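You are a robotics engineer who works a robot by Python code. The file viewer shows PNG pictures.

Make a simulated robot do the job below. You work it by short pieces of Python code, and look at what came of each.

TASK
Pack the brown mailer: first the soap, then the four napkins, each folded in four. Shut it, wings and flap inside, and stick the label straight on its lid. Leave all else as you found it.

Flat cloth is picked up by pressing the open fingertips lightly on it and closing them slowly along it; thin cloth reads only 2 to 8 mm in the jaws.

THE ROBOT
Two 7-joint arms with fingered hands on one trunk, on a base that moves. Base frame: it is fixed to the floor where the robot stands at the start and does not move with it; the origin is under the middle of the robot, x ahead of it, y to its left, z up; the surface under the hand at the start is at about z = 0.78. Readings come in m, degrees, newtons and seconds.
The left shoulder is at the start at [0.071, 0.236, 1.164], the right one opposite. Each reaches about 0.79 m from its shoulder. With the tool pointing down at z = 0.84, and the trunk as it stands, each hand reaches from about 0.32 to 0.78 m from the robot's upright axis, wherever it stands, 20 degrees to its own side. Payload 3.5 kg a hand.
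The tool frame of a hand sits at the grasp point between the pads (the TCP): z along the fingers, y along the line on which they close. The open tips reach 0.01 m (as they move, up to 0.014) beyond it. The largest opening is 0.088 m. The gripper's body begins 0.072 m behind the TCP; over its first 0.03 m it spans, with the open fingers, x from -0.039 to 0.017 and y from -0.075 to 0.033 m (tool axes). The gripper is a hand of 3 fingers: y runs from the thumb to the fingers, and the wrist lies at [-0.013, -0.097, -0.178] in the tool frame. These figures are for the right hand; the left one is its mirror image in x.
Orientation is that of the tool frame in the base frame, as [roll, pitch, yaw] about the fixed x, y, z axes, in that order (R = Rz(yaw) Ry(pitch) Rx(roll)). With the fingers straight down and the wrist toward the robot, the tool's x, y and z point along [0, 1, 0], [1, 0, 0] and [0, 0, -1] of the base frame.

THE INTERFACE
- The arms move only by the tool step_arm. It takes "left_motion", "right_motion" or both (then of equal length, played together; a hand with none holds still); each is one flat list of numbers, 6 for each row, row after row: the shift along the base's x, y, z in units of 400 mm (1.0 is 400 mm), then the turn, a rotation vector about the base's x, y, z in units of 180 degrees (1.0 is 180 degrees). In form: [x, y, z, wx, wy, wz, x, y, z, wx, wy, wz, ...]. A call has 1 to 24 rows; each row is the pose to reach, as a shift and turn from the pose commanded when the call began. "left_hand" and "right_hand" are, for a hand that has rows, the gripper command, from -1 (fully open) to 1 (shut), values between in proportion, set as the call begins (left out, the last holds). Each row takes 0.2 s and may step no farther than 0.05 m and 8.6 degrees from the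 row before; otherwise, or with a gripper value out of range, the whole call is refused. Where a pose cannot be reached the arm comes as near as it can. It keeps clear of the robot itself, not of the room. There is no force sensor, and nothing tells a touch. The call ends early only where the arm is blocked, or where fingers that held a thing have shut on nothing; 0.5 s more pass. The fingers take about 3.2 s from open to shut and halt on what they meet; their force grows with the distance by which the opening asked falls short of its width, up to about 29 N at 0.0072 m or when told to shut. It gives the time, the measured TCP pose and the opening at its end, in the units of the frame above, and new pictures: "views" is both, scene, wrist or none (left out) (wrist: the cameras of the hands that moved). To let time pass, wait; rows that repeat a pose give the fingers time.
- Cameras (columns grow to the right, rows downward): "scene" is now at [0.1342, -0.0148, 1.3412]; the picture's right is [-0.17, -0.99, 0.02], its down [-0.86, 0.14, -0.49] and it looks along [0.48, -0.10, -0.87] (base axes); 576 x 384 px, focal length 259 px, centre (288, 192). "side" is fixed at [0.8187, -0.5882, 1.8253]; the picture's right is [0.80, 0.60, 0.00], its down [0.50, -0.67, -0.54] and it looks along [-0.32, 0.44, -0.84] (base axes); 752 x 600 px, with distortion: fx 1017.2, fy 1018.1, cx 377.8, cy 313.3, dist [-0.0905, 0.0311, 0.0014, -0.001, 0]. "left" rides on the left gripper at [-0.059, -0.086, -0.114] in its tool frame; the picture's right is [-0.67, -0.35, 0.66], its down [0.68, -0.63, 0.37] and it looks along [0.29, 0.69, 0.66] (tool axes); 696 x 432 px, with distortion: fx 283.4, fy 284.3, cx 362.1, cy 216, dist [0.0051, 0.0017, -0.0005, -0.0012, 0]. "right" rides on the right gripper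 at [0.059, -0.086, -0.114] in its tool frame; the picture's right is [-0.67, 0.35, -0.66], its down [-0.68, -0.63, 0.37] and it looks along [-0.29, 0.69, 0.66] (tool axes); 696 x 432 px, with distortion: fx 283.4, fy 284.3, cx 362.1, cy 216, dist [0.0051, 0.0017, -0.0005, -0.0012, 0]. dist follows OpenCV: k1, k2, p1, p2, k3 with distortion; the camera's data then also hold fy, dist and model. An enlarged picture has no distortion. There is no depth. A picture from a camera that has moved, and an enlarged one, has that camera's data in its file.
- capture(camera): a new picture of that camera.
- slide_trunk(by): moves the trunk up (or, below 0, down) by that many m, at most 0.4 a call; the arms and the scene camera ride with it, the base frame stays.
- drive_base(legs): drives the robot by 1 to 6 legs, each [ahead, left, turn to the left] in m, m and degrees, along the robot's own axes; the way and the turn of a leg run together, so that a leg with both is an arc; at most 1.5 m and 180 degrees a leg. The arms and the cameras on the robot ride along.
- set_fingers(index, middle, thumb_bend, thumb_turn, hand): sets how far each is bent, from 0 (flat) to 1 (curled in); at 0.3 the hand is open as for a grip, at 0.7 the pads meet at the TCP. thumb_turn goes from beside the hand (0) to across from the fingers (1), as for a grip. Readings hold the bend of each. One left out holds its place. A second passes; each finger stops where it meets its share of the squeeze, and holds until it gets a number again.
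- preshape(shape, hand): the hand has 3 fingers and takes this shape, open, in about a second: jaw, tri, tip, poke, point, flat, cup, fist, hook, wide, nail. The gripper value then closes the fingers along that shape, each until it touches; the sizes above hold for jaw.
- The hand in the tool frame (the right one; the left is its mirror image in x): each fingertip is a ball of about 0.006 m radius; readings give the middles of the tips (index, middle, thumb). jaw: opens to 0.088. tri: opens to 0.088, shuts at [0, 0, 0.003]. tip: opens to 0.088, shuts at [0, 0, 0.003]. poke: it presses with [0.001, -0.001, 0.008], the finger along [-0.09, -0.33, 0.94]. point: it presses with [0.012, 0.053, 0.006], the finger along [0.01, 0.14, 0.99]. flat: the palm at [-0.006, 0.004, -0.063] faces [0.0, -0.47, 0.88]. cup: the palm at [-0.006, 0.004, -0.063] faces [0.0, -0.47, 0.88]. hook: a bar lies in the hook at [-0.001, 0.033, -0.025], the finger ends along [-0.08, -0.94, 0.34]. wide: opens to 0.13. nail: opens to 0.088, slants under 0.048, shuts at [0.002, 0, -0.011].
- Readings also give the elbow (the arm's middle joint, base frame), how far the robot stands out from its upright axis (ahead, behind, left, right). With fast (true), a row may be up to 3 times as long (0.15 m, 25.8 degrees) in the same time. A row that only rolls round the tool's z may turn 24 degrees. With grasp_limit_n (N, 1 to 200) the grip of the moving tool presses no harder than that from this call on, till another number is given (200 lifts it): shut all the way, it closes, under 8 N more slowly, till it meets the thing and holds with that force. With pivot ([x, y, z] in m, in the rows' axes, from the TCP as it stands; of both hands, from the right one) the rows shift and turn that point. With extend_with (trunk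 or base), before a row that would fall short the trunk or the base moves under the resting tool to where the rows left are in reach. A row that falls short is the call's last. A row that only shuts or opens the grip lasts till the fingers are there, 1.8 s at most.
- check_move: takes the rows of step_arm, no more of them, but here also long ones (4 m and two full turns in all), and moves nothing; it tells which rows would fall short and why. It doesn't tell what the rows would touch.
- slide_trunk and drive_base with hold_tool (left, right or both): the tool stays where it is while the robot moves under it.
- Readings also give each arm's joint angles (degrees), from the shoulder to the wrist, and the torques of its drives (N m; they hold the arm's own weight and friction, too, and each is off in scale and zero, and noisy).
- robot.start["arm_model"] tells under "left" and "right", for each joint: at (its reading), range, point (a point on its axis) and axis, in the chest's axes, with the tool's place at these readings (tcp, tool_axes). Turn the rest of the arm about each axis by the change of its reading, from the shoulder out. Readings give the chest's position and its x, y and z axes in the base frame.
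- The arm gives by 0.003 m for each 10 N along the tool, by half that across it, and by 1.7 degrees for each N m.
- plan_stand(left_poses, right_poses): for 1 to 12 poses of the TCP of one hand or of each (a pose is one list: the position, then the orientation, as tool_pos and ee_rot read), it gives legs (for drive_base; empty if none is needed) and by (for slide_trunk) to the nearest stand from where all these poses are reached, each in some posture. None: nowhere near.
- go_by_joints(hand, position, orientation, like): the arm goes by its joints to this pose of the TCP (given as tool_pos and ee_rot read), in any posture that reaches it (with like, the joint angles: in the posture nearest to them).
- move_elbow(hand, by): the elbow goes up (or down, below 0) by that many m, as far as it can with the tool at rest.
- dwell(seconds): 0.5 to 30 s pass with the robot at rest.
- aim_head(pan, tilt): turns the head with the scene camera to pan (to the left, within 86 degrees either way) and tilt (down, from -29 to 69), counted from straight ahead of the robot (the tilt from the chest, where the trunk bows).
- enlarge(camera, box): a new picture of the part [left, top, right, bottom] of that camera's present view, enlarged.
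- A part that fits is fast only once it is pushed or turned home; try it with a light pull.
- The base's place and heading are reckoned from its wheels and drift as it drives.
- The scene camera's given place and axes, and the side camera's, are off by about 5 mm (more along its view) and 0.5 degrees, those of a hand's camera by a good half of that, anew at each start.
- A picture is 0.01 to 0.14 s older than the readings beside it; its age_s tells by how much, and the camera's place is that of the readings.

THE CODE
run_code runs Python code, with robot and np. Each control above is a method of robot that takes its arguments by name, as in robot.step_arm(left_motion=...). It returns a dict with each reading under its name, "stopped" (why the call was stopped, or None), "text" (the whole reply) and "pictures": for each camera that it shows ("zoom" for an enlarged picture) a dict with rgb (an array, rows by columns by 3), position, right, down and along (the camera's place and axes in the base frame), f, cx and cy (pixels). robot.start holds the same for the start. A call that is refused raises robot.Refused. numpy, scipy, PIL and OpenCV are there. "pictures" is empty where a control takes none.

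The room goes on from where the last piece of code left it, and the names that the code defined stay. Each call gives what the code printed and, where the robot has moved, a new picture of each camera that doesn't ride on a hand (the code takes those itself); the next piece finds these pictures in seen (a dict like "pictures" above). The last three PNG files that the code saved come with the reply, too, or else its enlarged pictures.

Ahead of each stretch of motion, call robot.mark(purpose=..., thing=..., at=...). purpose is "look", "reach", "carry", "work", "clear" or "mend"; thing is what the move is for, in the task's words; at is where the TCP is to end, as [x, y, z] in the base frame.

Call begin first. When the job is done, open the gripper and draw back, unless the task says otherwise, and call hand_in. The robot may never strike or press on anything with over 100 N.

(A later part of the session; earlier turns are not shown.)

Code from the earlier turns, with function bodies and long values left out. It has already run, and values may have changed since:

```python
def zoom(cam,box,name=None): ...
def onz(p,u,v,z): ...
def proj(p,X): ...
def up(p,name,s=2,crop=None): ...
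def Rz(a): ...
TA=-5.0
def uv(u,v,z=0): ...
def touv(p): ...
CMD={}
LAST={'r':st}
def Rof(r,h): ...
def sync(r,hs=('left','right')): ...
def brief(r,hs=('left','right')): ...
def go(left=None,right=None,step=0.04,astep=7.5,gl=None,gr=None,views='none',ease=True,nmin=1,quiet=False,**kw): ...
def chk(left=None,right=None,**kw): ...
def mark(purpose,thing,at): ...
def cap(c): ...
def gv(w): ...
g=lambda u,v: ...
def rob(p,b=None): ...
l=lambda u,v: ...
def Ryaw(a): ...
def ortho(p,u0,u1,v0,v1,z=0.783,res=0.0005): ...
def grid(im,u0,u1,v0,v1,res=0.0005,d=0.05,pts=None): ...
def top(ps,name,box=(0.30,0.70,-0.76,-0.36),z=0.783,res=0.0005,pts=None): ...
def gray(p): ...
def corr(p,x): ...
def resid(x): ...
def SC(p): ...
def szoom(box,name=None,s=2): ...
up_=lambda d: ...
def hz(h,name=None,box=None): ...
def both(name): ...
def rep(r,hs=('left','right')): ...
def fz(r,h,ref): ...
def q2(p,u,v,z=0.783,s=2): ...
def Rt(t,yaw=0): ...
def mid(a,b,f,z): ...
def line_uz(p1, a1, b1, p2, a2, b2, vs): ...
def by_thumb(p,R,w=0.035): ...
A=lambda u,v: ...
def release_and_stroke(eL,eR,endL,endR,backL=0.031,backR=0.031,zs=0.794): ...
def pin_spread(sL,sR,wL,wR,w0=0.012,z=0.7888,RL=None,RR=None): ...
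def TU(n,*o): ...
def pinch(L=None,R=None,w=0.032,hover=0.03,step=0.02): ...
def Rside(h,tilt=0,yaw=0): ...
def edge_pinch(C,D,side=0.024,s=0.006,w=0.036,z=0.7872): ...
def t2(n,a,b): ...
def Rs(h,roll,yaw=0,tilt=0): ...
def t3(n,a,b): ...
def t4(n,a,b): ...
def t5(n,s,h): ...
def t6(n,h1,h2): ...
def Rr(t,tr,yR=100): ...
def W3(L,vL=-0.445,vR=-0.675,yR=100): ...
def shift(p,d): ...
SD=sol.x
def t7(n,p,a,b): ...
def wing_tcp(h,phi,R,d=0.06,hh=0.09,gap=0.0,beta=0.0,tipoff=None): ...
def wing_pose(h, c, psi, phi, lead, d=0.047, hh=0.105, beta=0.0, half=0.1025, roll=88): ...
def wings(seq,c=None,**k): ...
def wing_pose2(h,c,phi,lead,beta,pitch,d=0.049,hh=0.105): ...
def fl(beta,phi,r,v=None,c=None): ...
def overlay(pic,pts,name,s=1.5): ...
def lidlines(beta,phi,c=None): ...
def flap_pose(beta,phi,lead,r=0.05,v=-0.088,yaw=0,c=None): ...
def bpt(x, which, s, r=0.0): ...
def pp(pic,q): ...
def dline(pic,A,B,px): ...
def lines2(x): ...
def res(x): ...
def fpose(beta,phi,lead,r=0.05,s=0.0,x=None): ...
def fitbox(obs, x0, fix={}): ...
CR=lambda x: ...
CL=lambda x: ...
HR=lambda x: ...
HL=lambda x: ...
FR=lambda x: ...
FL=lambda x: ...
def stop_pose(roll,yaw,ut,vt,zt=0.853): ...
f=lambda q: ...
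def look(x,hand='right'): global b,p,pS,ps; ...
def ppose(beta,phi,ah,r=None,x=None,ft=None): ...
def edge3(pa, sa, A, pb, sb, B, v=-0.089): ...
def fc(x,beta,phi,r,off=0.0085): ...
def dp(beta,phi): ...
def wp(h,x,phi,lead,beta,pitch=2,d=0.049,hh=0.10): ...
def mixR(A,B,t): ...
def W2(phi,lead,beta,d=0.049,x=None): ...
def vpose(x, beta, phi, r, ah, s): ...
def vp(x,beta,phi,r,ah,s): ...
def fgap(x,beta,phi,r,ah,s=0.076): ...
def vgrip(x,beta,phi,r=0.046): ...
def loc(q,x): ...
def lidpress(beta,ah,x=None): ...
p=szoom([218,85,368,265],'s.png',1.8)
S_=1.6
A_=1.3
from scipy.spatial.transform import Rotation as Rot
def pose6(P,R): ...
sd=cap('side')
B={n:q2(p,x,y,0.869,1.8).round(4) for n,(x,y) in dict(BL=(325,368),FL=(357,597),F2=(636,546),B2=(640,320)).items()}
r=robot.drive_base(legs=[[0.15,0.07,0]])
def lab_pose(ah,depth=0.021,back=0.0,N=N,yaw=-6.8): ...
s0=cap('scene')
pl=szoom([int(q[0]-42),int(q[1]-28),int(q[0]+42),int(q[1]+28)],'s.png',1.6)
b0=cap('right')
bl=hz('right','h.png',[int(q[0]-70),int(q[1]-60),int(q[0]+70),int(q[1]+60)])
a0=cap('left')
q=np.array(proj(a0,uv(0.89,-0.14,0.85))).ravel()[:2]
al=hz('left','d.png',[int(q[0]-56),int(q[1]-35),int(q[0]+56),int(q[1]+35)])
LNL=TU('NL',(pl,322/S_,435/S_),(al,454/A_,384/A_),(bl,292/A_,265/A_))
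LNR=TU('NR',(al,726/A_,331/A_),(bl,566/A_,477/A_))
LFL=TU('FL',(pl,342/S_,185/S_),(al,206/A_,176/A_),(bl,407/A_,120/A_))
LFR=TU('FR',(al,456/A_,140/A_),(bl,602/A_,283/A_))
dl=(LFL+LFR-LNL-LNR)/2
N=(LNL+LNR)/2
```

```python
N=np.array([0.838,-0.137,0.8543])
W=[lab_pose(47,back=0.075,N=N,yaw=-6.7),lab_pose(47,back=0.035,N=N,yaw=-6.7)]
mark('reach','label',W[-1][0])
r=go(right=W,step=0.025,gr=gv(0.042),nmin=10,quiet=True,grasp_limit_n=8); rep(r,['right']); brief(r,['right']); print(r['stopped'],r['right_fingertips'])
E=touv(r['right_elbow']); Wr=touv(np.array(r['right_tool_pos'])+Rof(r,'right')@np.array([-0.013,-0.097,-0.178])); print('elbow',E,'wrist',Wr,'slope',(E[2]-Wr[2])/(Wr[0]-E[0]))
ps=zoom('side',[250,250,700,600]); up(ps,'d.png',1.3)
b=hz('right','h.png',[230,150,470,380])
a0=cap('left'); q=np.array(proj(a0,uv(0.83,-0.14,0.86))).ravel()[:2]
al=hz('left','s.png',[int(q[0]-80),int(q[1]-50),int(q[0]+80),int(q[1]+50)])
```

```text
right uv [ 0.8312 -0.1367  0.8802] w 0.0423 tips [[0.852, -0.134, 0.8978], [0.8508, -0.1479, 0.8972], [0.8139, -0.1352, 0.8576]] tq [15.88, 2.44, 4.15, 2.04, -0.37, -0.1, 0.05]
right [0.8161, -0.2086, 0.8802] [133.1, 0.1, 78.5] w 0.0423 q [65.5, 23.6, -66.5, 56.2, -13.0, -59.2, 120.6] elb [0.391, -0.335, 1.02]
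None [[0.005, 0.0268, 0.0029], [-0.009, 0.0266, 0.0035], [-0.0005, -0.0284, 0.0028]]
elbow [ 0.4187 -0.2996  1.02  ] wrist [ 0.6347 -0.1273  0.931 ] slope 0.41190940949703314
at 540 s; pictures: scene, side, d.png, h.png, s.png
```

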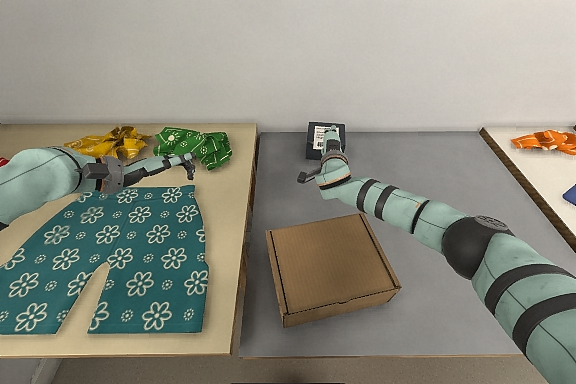

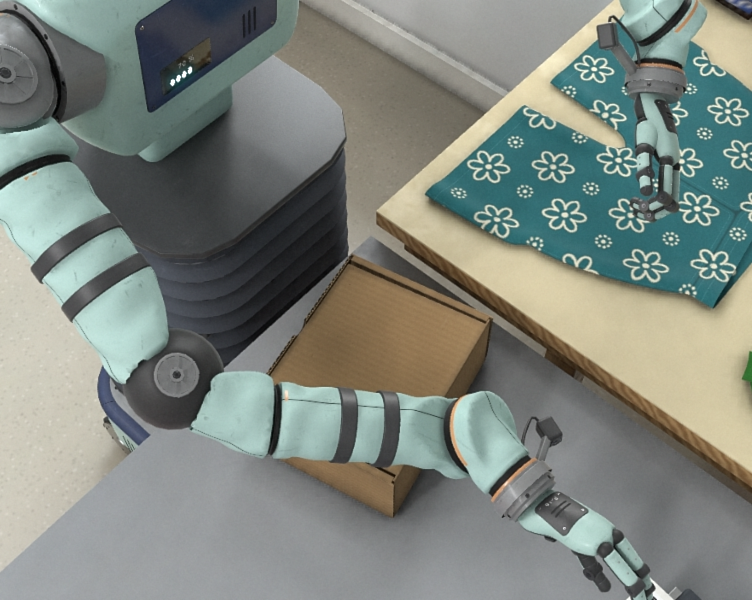

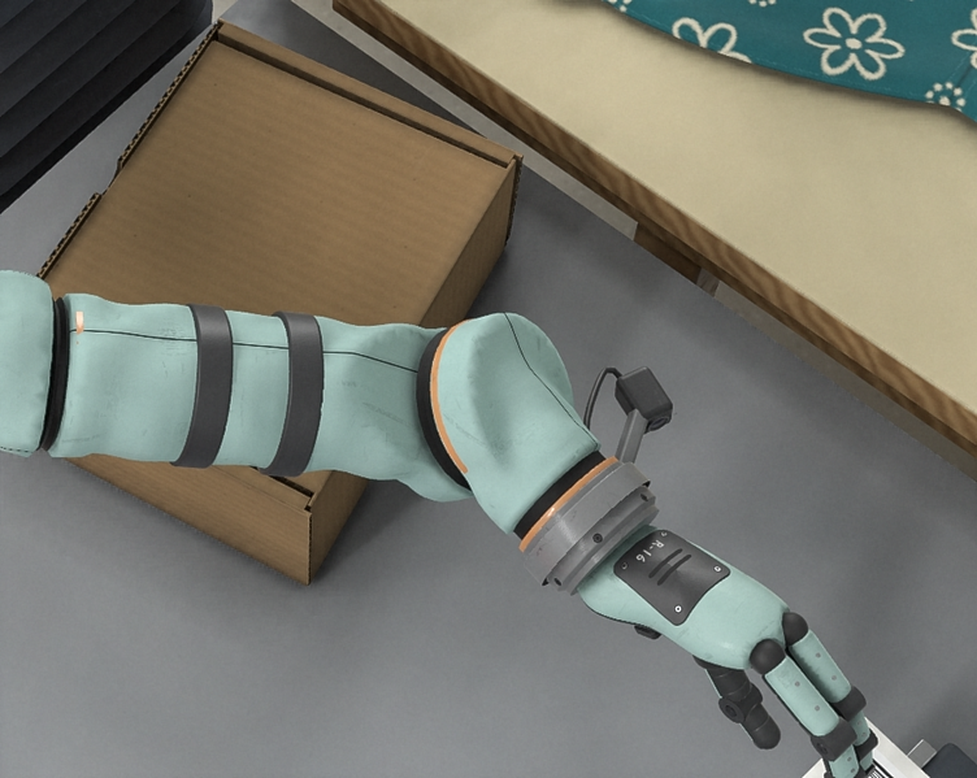

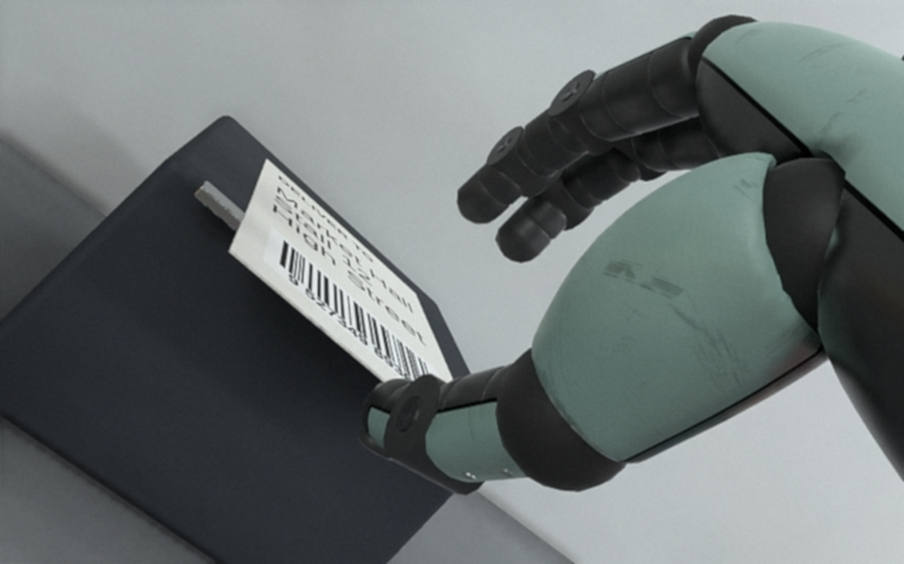

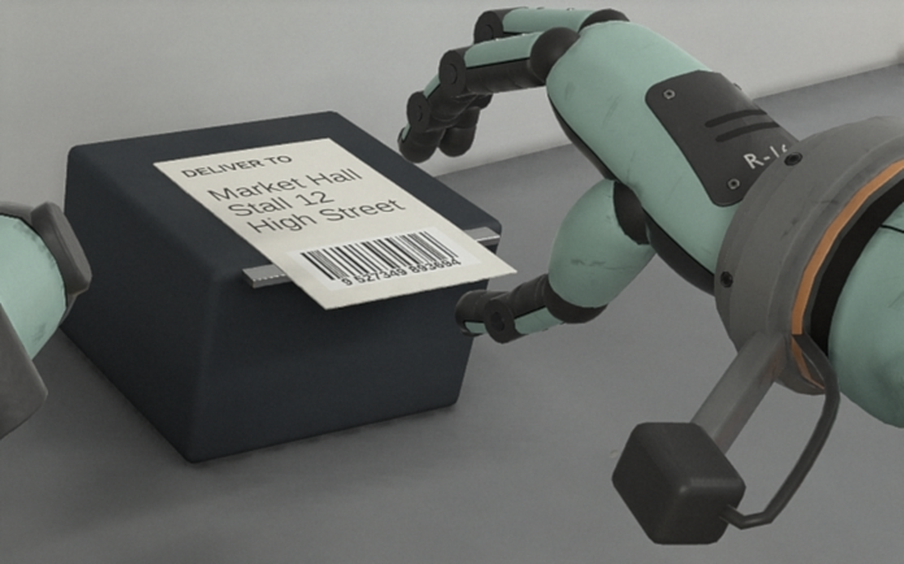

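```python
G=lab_pose(48,depth=0.0205,N=N,yaw=-6.7); G=(G[0]-up_(0.0007),G[1])
mark('reach','label',G[0])
r=go(right=[G],step=0.012,quiet=True); rep(r,['right']); print(r['stopped'])
r=go(right=[G],gr=1,nmin=9,quiet=True,grasp_limit_n=8); rep(r,['right']); brief(r,['right']); print(r['stopped'],r['right_fingertips'])
ps=zoom('side',[250,250,700,600]); up(ps,'d.png',1.3)
b=hz('right','h.png',[230,150,470,380])
al=hz('left','s.png',[int(q[0]-60),int(q[1]-45),int(q[0]+60),int(q[1]+30)])
```

```text
right uv [ 0.8567 -0.1398  0.8553] w 0.0423 tips [[0.8772, -0.1371, 0.8733], [0.8759, -0.1511, 0.8728], [0.8399, -0.1383, 0.8323]] tq [15.64, 3.1, 2.91, 1.92, -0.28, -0.23, 0.06]
None
right uv [ 0.8564 -0.1395  0.8575] w 0.007 tips [[0.8637, -0.1367, 0.8624], [0.8634, -0.151, 0.8623], [0.8525, -0.1392, 0.85]] tq [12.23, 2.12, 2.04, 0.88, 0.41, 0.34, 0.02]
right [0.841, -0.2136, 0.8575] [131.6, 0.1, 78.2] w 0.007 q [68.8, 14.7, -70.0, 34.2, -24.1, -49.2, 131.2] elb [0.399, -0.285, 1.021]
None [[0.0036, 0.0083, 0.0019], [-0.0106, 0.0091, 0.003], [-0.0002, -0.0082, 0.0021]]
at 545 s; pictures: scene, side, d.png, h.png, s.png
```

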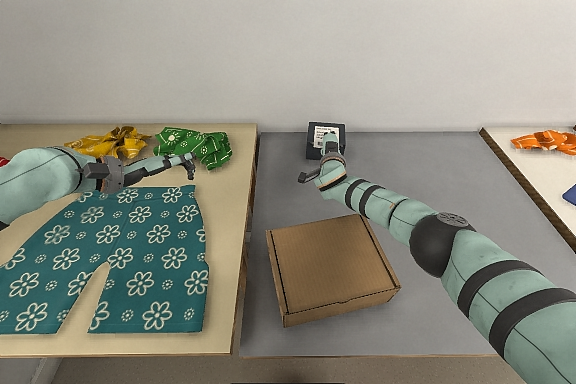

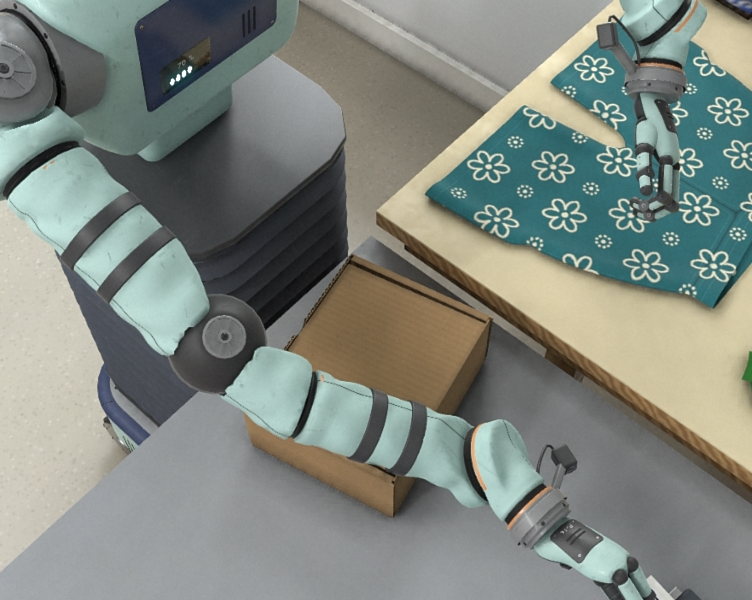

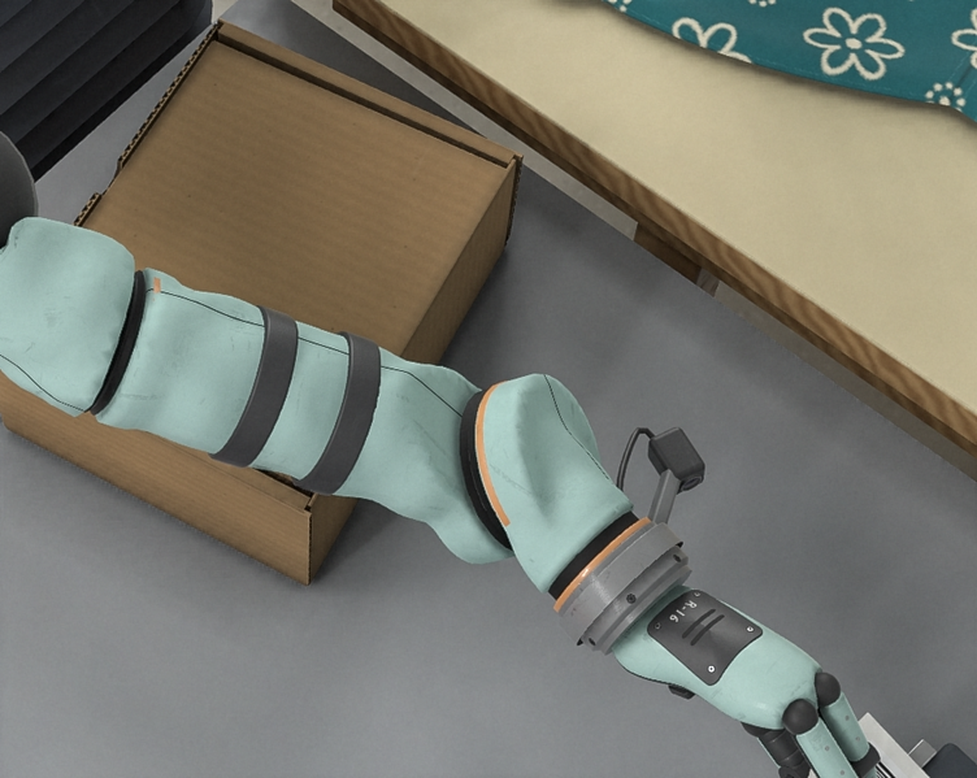

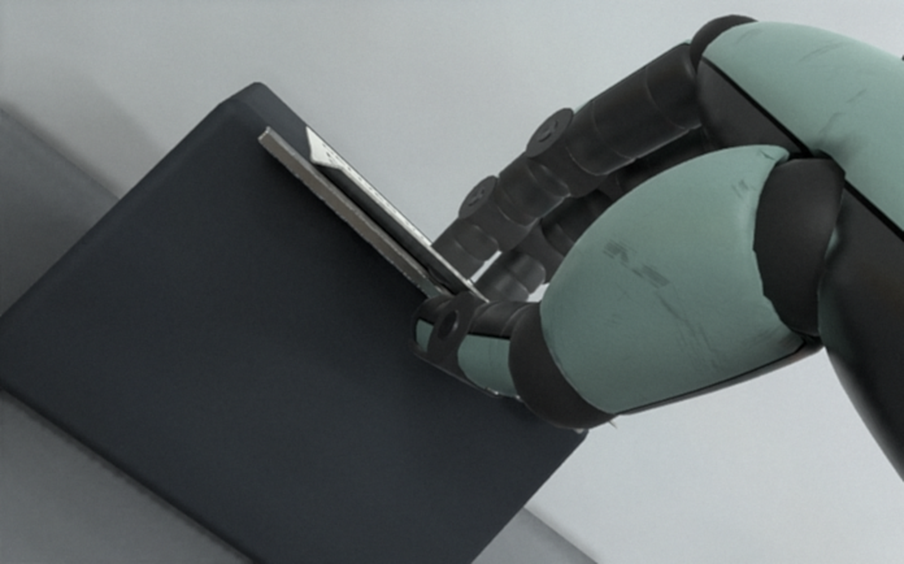

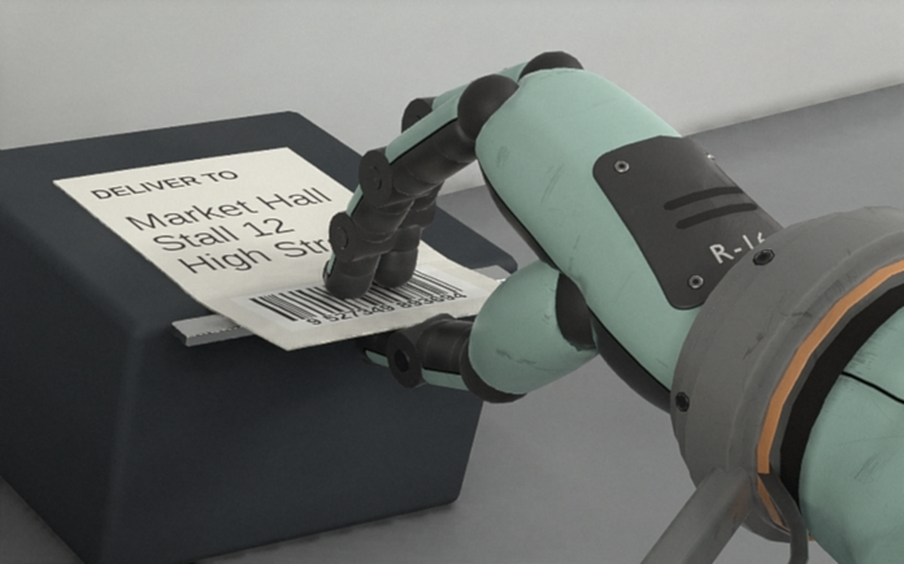

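```python
Pc,Rc=CMD['right']; ref=LAST['r']
dv=lambda a,h:uv(*(Rz(-6.7)@np.array([-a,0,h])))
W=[(Pc+dv(0.003,0.012),Rc),(Pc+dv(0.015,0.035),Rc)]
mark('carry','label',W[-1][0])
r=go(right=W,step=0.006,quiet=True); rep(r,['right']); print(r['stopped'],r['right_fingertips'],fz(r,'right',ref))
b=hz('right','h.png',[230,150,470,380])
al=hz('left','s.png',[int(q[0]-75),int(q[1]-60),int(q[0]+75),int(q[1]+34)])
```

```text
right uv [ 0.8407 -0.138   0.8908] w 0.0046 tips [[0.8457, -0.1337, 0.8921], [0.8443, -0.1472, 0.893], [0.8379, -0.1372, 0.8862]] tq [15.19, 3.38, 4.24, 2.52, -0.3, -0.24, 0.04]
None [[0.0048, 0.0039, 0.0024], [-0.0088, 0.0047, 0.002], [0.0004, -0.0054, 0.0009]] [10.5  2.6 -9.3]
at 547 s; pictures: scene, side, h.png, s.png
```

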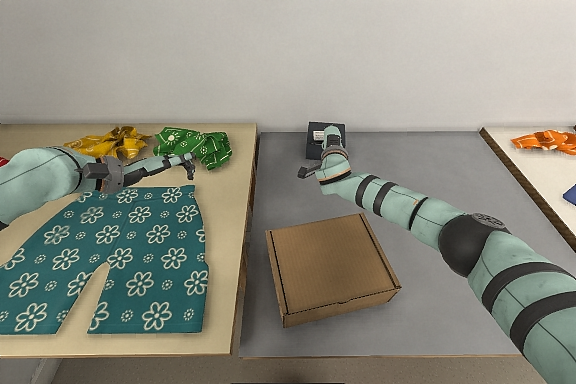

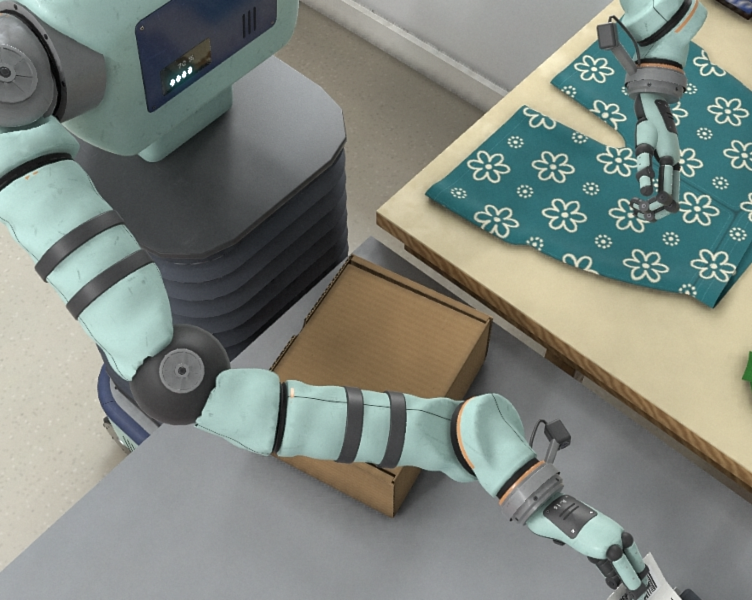

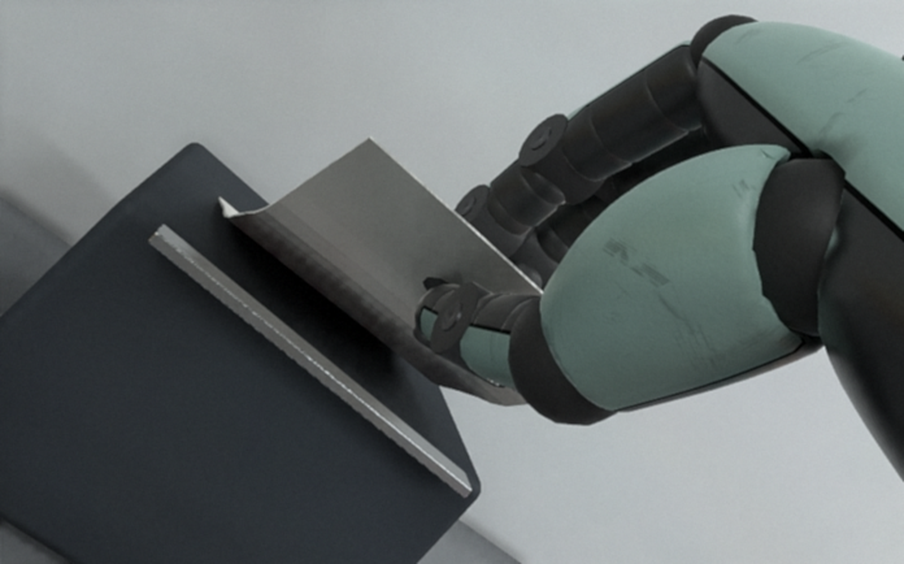

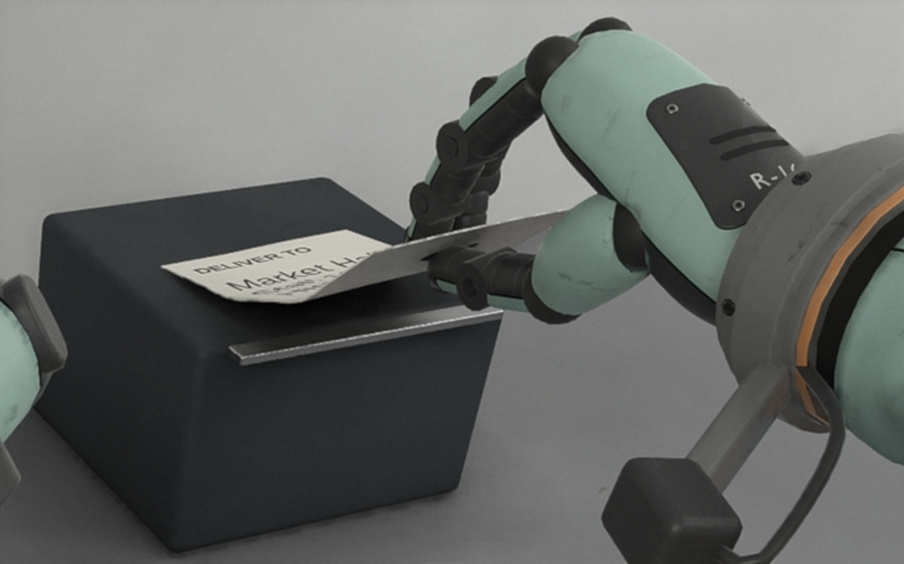

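```python
W=[(Pc+dv(0.035,0.075),Rc),(uv(0.76,-0.13,0.975),Rt(-52,-2)),(uv(0.66,-0.135,0.985),Rt(-58,6)),(uv(0.60,-0.14,0.985),Rt(-60,12.4))]
r=chk(right=W,step=0.025)
if 'fall short' not in r['text']:
    mark('carry','label',W[-1][0])
    r=go(right=W,step=0.025,quiet=True); rep(r,['right']); brief(r,['right']); print(r['stopped'],r['right_fingertips'])
b=hz('right','h.png',[200,150,460,400])
a0=cap('left'); up(a0,'s.png',1.3)
ps=zoom('side',[350,250,700,580]); up(ps,'d.png',1.3)
```

```text
13 rows; every row is in reach
right uv [ 0.5998 -0.1407  0.9846] w 0.0043 tips [[0.6019, -0.1351, 0.9859], [0.6058, -0.1484, 0.9876], [0.5979, -0.1407, 0.9795]] tq [9.52, 3.88, 4.84, 3.22, -0.47, -0.14, 0.06]
right [0.5853, -0.1924, 0.9846] [120.3, -0.1, 97.6] w 0.0043 q [44.2, 55.6, -63.5, 128.4, -21.1, -77.6, 117.4] elb [0.2761, -0.497, 1.019]
None [[0.005, 0.0027, 0.0021], [-0.0088, 0.0047, 0.002], [0.0004, -0.0054, 0.0009]]
at 550 s; pictures: scene, side, h.png, s.png, d.png
```

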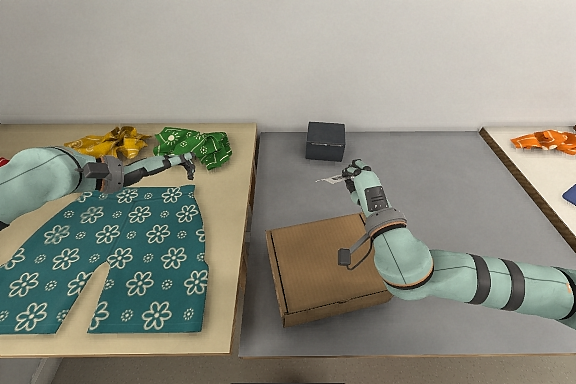

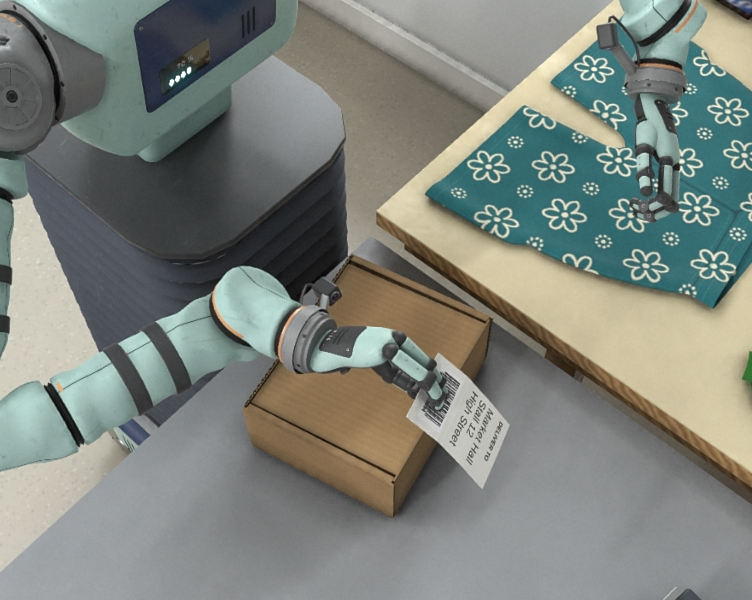

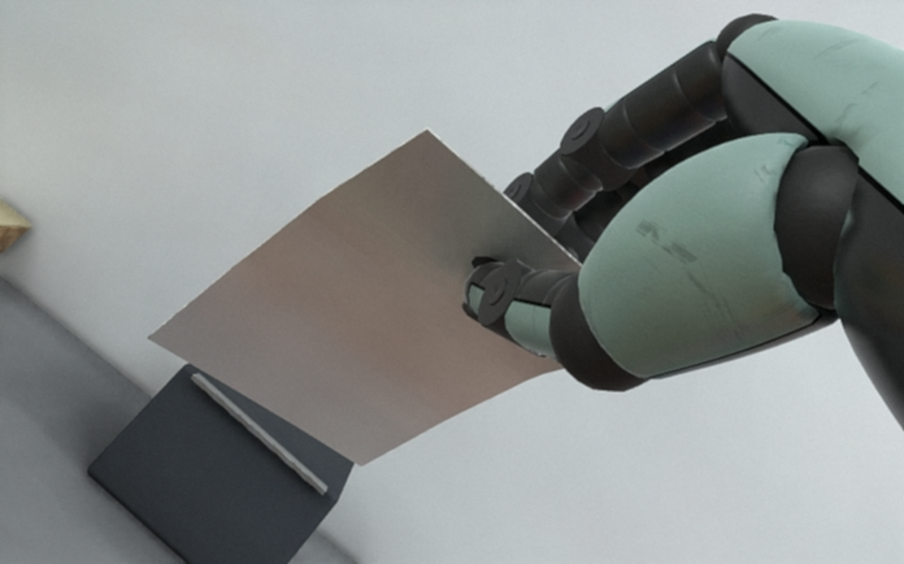

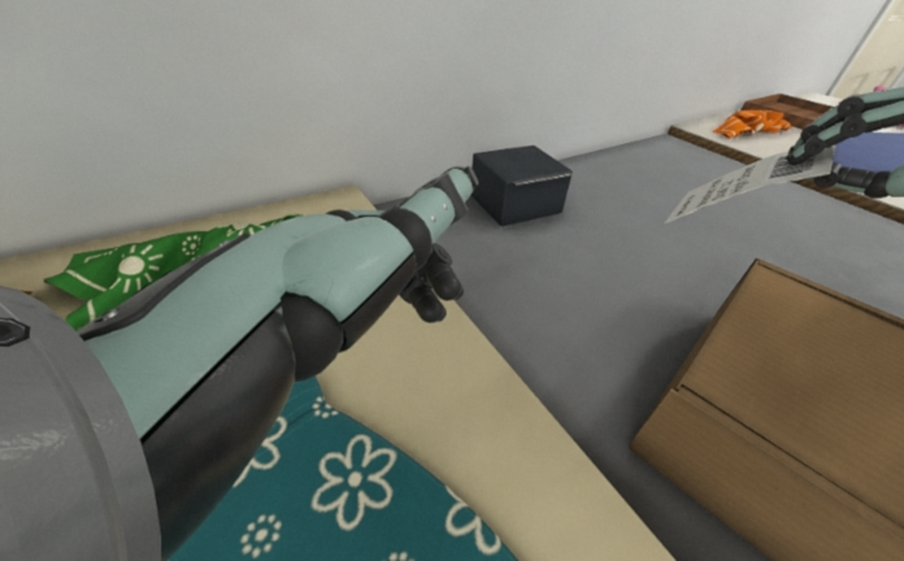

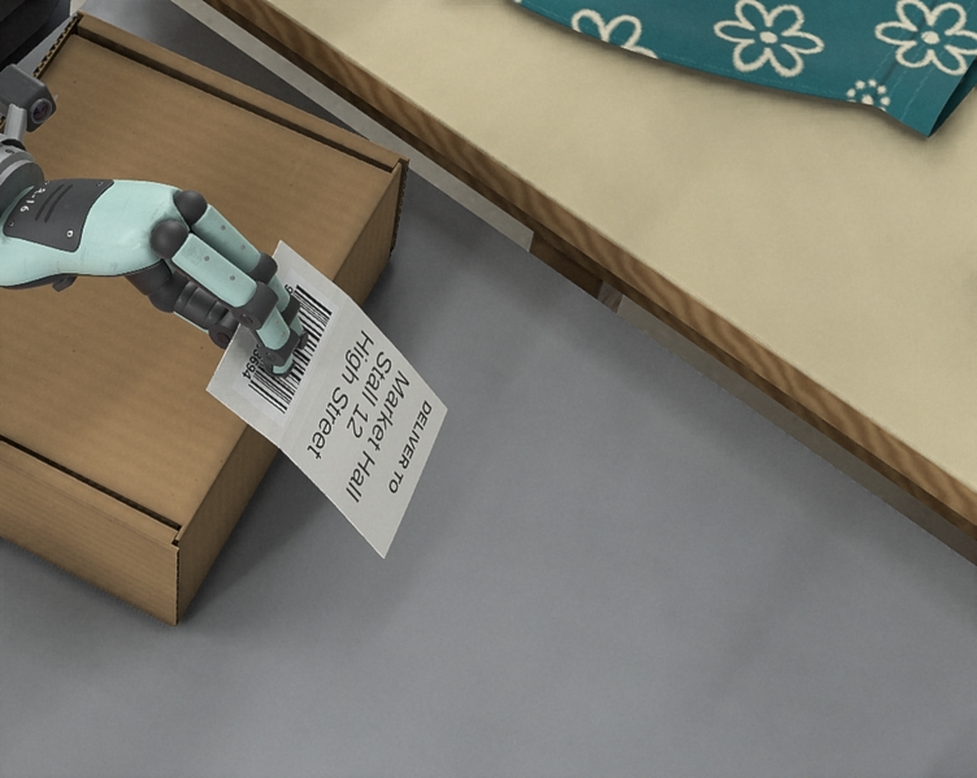

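```python
pS=shift(ps,SD)
a1=zoom('left',[495,95,665,200])
def tl(q): 
    r=LAST['r']; return (Rof(r,'right').T@(uv(*q)-np.array(r['right_tool_pos']))).round(4)
cFL=TU('FL',(b,149/A_,338/A_),(pS,447/A_,408/A_),(a0,667/A_,222/A_))
cFR=TU('FR',(b,361/A_,465/A_),(pS,384/A_,557/A_))
cNL=TU('NL',(b,428/A_,130/A_),(pS,281/A_,240/A_))
print([tl(c) for c in (cFL,cFR,cNL)])
e=cFL-cFR; print('far edge',np.linalg.norm(e),np.degrees(np.arctan2(-e[0],e[1])),e[2]); e=cFL-cNL; print('left edge',np.linalg.norm(e),np.degrees(np.arctan2(e[1],e[0])),np.degrees(np.arcsin(e[2]/np.linalg.norm(e))))
mark('carry','label',uv(0.46,-0.17,0.985))
r=robot.drive_base(legs=[[-0.135,-0.02,0]]); sync(r); print(r['stopped'],r['robot x, y, heading']); rep(r); brief(r)
p=szoom([235,140,405,275],'s.png',1.8)
ps=zoom('side',[200,200,540,540]); pS=shift(ps,SD); up(ps,'d.png',1.4)
b=hz('right','h.png',[180,150,460,420])
```

```text
FL [ 0.6535 -0.0868  0.9135] [0.0022, 0.0039, 0.0043]
FR [ 0.68   -0.1597  0.9151] [0.0008, 0.0008]
NL [ 0.5758 -0.107   0.9932] [0.0001, 0.0001]
[array([ 0.0408, -0.0291,  0.0912]), array([-0.0362, -0.0226,  0.099 ]), array([ 0.0381, -0.0008, -0.0182])]
far edge 0.07765751738274534 19.98924404893755 -0.0016236263501511194
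left edge 0.11311615233833464 14.617733542930292 -44.80221644072424
None [-0.0487, -0.038, -4.8]
left uv [0.4434 0.1582 0.9698] w 0.0397 tips [[0.4706, 0.1583, 0.9855], [0.4759, 0.163, 0.9683], [0.4835, 0.1483, 1.0231]] tq [9.32, 7.12, 6.69, 1.59, 0.27, 0.43, -0.07]
right uv [ 0.4651 -0.1594  0.9845] w 0.0043 tips [[0.4671, -0.1538, 0.9858], [0.471, -0.1671, 0.9875], [0.4631, -0.1594, 0.9794]] tq [9.62, 3.66, 4.87, 2.93, -0.44, -0.07, 0.08]
left [0.4555, 0.119, 0.9698] [-179.5, 48.3, 73.0] w 0.0397 q [38.1, 74.3, -34.5, 108.5, 116.8, -42.2, 38.5] elb [0.173, 0.454, 1.092]
right [0.4494, -0.1993, 0.9845] [120.3, -0.1, 97.7] w 0.0043 q [44.2, 55.6, -63.5, 128.3, -21.1, -77.5, 117.4] elb [0.141, -0.504, 1.0199]
at 552 s; pictures: scene, side, s.png, d.png, h.png
```

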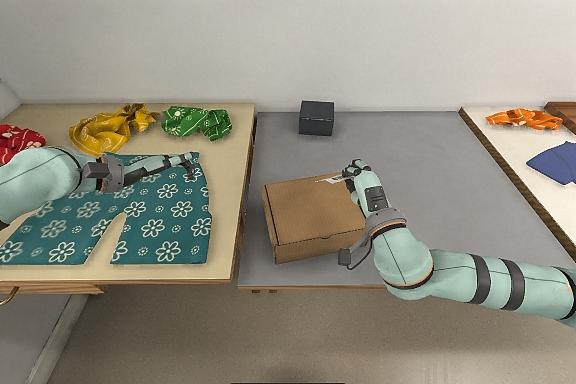

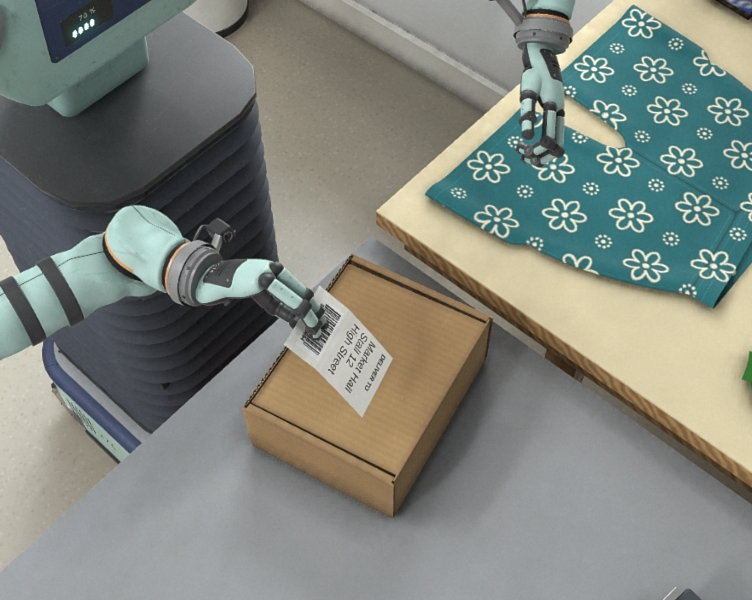

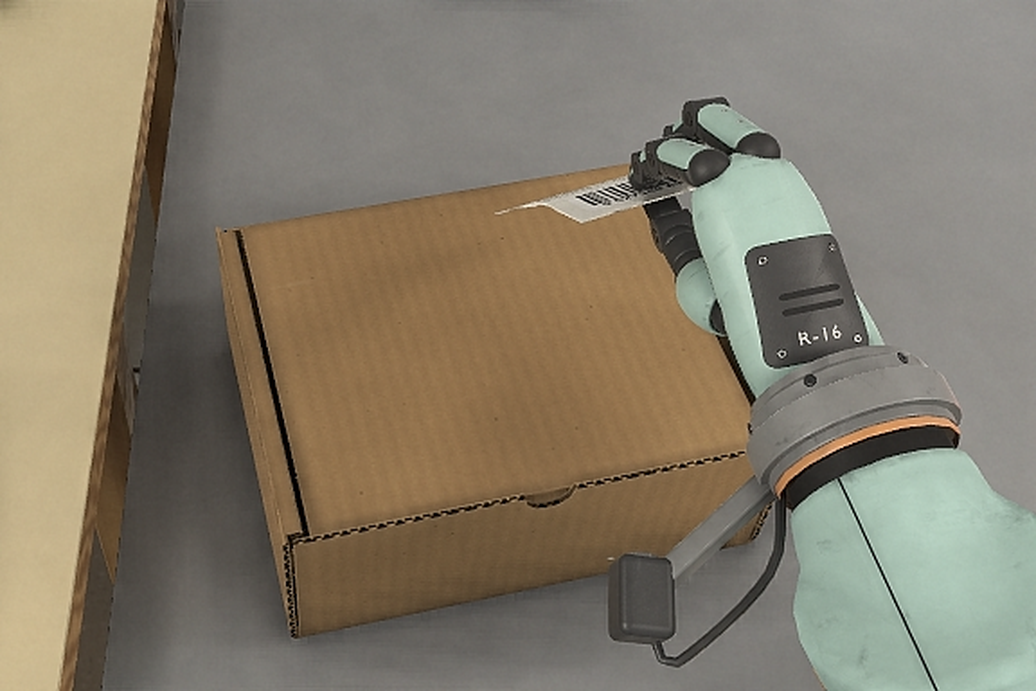

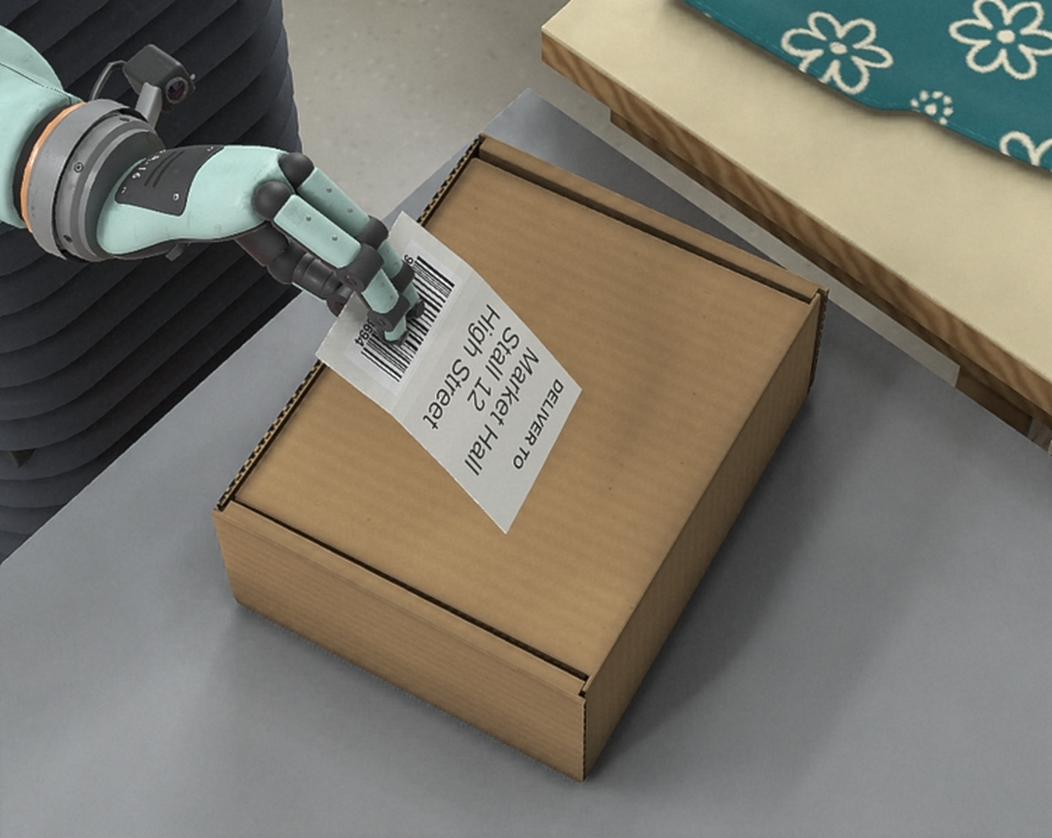

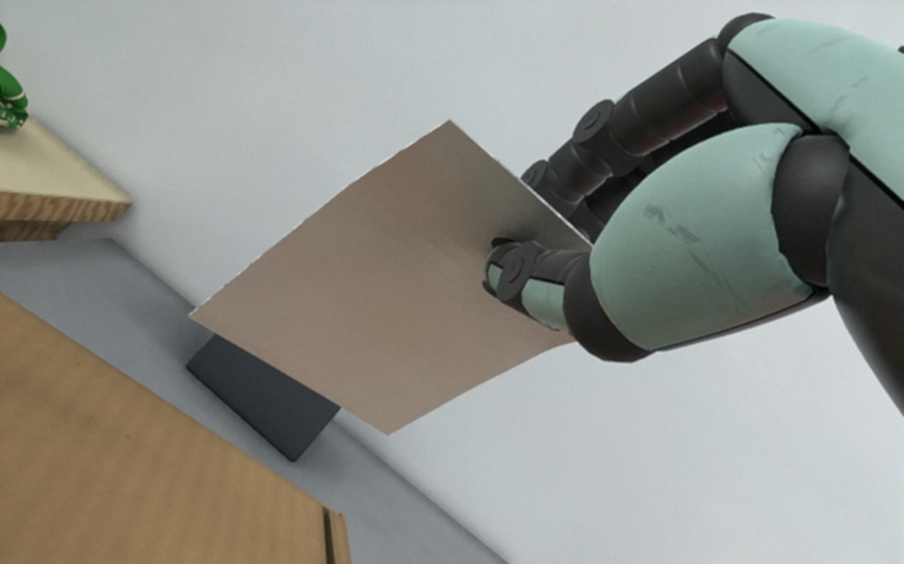

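```python
def pn(pic,s,Q):
    ds=[np.array(pic['along'])+(q[0]/s-pic['cx'])/pic['f']*np.array(pic['right'])+(q[1]/s-pic['cy'])/pic['f']*np.array(pic['down']) for q in Q]
    n=touv(np.cross(*ds)); return n/np.linalg.norm(n)
def wdir(ns):
    ns=np.array(ns); d=np.linalg.svd(ns)[2][-1]; d=d*np.sign(d[1])
    print('yaw',round(np.degrees(np.arctan2(-d[0],d[1])),2),'roll(left up)',round(np.degrees(np.arcsin(d[2])),2),'res',np.degrees(ns@d).round(2)); return d
print('near'); wdir([pn(pS,1.4,[(401,211),(316,355)]),pn(b,1.3,[(450,120),(592,245)]),pn(p,1.8,[(584,222),(693,189)])])
print('far'); wdir([pn(pS,1.4,[(582,390),(505,534)]),pn(b,1.3,[(190,315),(389,434)])])
print('box back'); wdir([pn(pS,1.4,[(822,292),(586,688)]),pn(b,1.3,[(0,292),(325,507)]),pn(p,1.8,[(218,230),(625,166)])])
print('box front'); wdir([pn(pS,1.4,[(480,140),(219,507)]),pn(p,1.8,[(288,541),(746,454)])])
print('box left side',[q2(pS,*q,0.869,1.4).round(4) for q in ((484,135),(828,290),(585,696),(214,511))])
print([q2(p,*q,0.869,1.8).round(4) for q in ((218,229),(287,541),(746,454),(550,491),(625,166))])
cFL=TU('FL',(b,190/A_,315/A_),(pS,582/1.4,390/1.4),(p,495/1.8,213/1.8)); cFR=TU('FR',(b,389/A_,434/A_),(pS,505/1.4,534/1.4)); cNL=TU('NL',(b,450/A_,120/A_),(pS,401/1.4,211/1.4),(p,584/1.8,222/1.8))
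cK=TU('kinkL',(b,350/A_,184/A_),(pS,474/1.4,268/1.4),(p,545/1.8,204/1.8))
TU('FL s+h',(b,190/A_,315/A_),(p,495/1.8,213/1.8))
```

```text
near
yaw 18.59 roll(left up) -4.08 res [ 0.1   0.09 -0.1 ]
far
yaw 17.12 roll(left up) -3.15 res [-0. -0.]
box back
yaw 12.29 roll(left up) -0.14 res [ 0.07  0.13 -0.15]
box front
yaw 12.31 roll(left up) -0.18 res [ 0. -0.]
box left side [array([ 0.3714, -0.0093,  0.869 ]), array([0.5505, 0.0306, 0.869 ]), array([ 0.5991, -0.1966,  0.869 ]), array([ 0.4202, -0.2386,  0.869 ])]
[array([0.546 , 0.0261, 0.869 ]), array([ 0.3719, -0.0143,  0.869 ]), array([ 0.4153, -0.2119,  0.869 ]), array([ 0.3963, -0.125 ,  0.869 ]), array([ 0.5921, -0.1827,  0.869 ])]
FL [ 0.5168 -0.1052  0.9119] [0.0009, 0.0004, 0.0011]
FR [ 0.5396 -0.1792  0.9153] [0.0005, 0.0005]
NL [ 0.4358 -0.1264  0.993 ] [0.001, 0.0007, 0.0009]
kinkL [ 0.4667 -0.1172  0.9704] [0.0009, 0.0007, 0.0008]
FL s+h [ 0.5176 -0.1054  0.9113] [0.0009, 0.0009]
at 552 s; pictures: none, as the robot has not moved
```

```python
BY=12.3; dirB=Rz(BY)@np.array([1,0,0]); latB=Rz(BY)@np.array([0,1,0]); CB=np.array([0.4837,-0.106,0.8692])
def align(R,yaw,roll):
    d=Rz(TA)@np.array([-np.sin(np.radians(yaw))*np.cos(np.radians(roll)),np.cos(np.radians(yaw))*np.cos(np.radians(roll)),np.sin(np.radians(roll))]); t=uv(*latB)
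    ax=np.cross(d,t); return Rot.from_rotvec(ax/np.linalg.norm(ax)*np.arcsin(np.linalg.norm(ax))).as_matrix()@R
r=LAST['r']; Rn=Rof(r,'right'); Pn=np.array(r['right_tool_pos'])
FE=Rn.T@(uv(*(cFL+cFR)/2)-Pn); print('far edge in tool',FE)
Rl=align(Rn,17.7,-3.6); print(touv(Rl[:,2]))
Ph=uv(*(CB+0.0575*dirB+[0,0,0.011]))-Rl@FE
Rp=Rs('left',20,-45)
r=robot.preshape(shape='poke',hand='left'); LAST['r']=r; print(r['left_fingertips'],r['left_bend'])
hovL=(uv(0.50,0.0,0.955),Rp)
q=chk(left=[hovL],right=[(Ph,Rl)],step=0.02)
if 'fall short' not in q['text']:
    mark('carry','label',Ph)
    r=go(left=[hovL],right=[(Ph,Rl)],step=0.025,quiet=True); rep(r); brief(r); print(r['stopped'])
p=szoom([245,155,385,265],'s.png',1.8)
ps=zoom('side',[230,240,510,520]); pS=shift(ps,SD); up(ps,'d.png',1.4)
b=hz('right','h.png',[180,150,460,420])
```

```text
far edge in tool [ 0.0028 -0.0283  0.0922]
[ 0.851   0.142  -0.5056]
[[-0.0006, 0.0058, 0.0043], [0.0078, -0.0035, -0.035], [-0.0105, 0.0018, -0.0314]] [0.65, 0.9, 1.0, 0.92]
10 rows; ['every row is in reach']
left uv [ 0.5001 -0.      0.9549] w 0.0 tips [[0.4976, -0.0023, 0.9533], [0.5136, 0.0172, 0.9902], [0.5031, 0.0071, 0.9887]] tq [14.73, 3.12, 6.71, 1.26, 0.25, 0.41, 0.01]
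right uv [ 0.476  -0.1093  0.9509] w 0.002 tips [[0.4786, -0.1041, 0.9525], [0.4813, -0.1177, 0.9534], [0.4746, -0.1084, 0.9452]] tq [9.79, 2.7, 4.58, 3.79, -0.48, -0.09, 0.06]
left [0.4982, -0.0436, 0.9549] [179.8, 20.2, 39.9] w 0.0 q [70.6, 43.8, -52.8, 86.5, 106.5, -68.2, 29.3] elb [0.31, 0.301, 1.09]
right [0.4647, -0.1504, 0.9509] [120.3, -3.8, 92.4] w 0.002 q [43.0, 39.4, -64.6, 118.1, -23.7, -85.4, 118.1] elb [0.16, -0.441, 0.965]
None
at 556 s; pictures: scene, side, s.png, d.png, h.png
```

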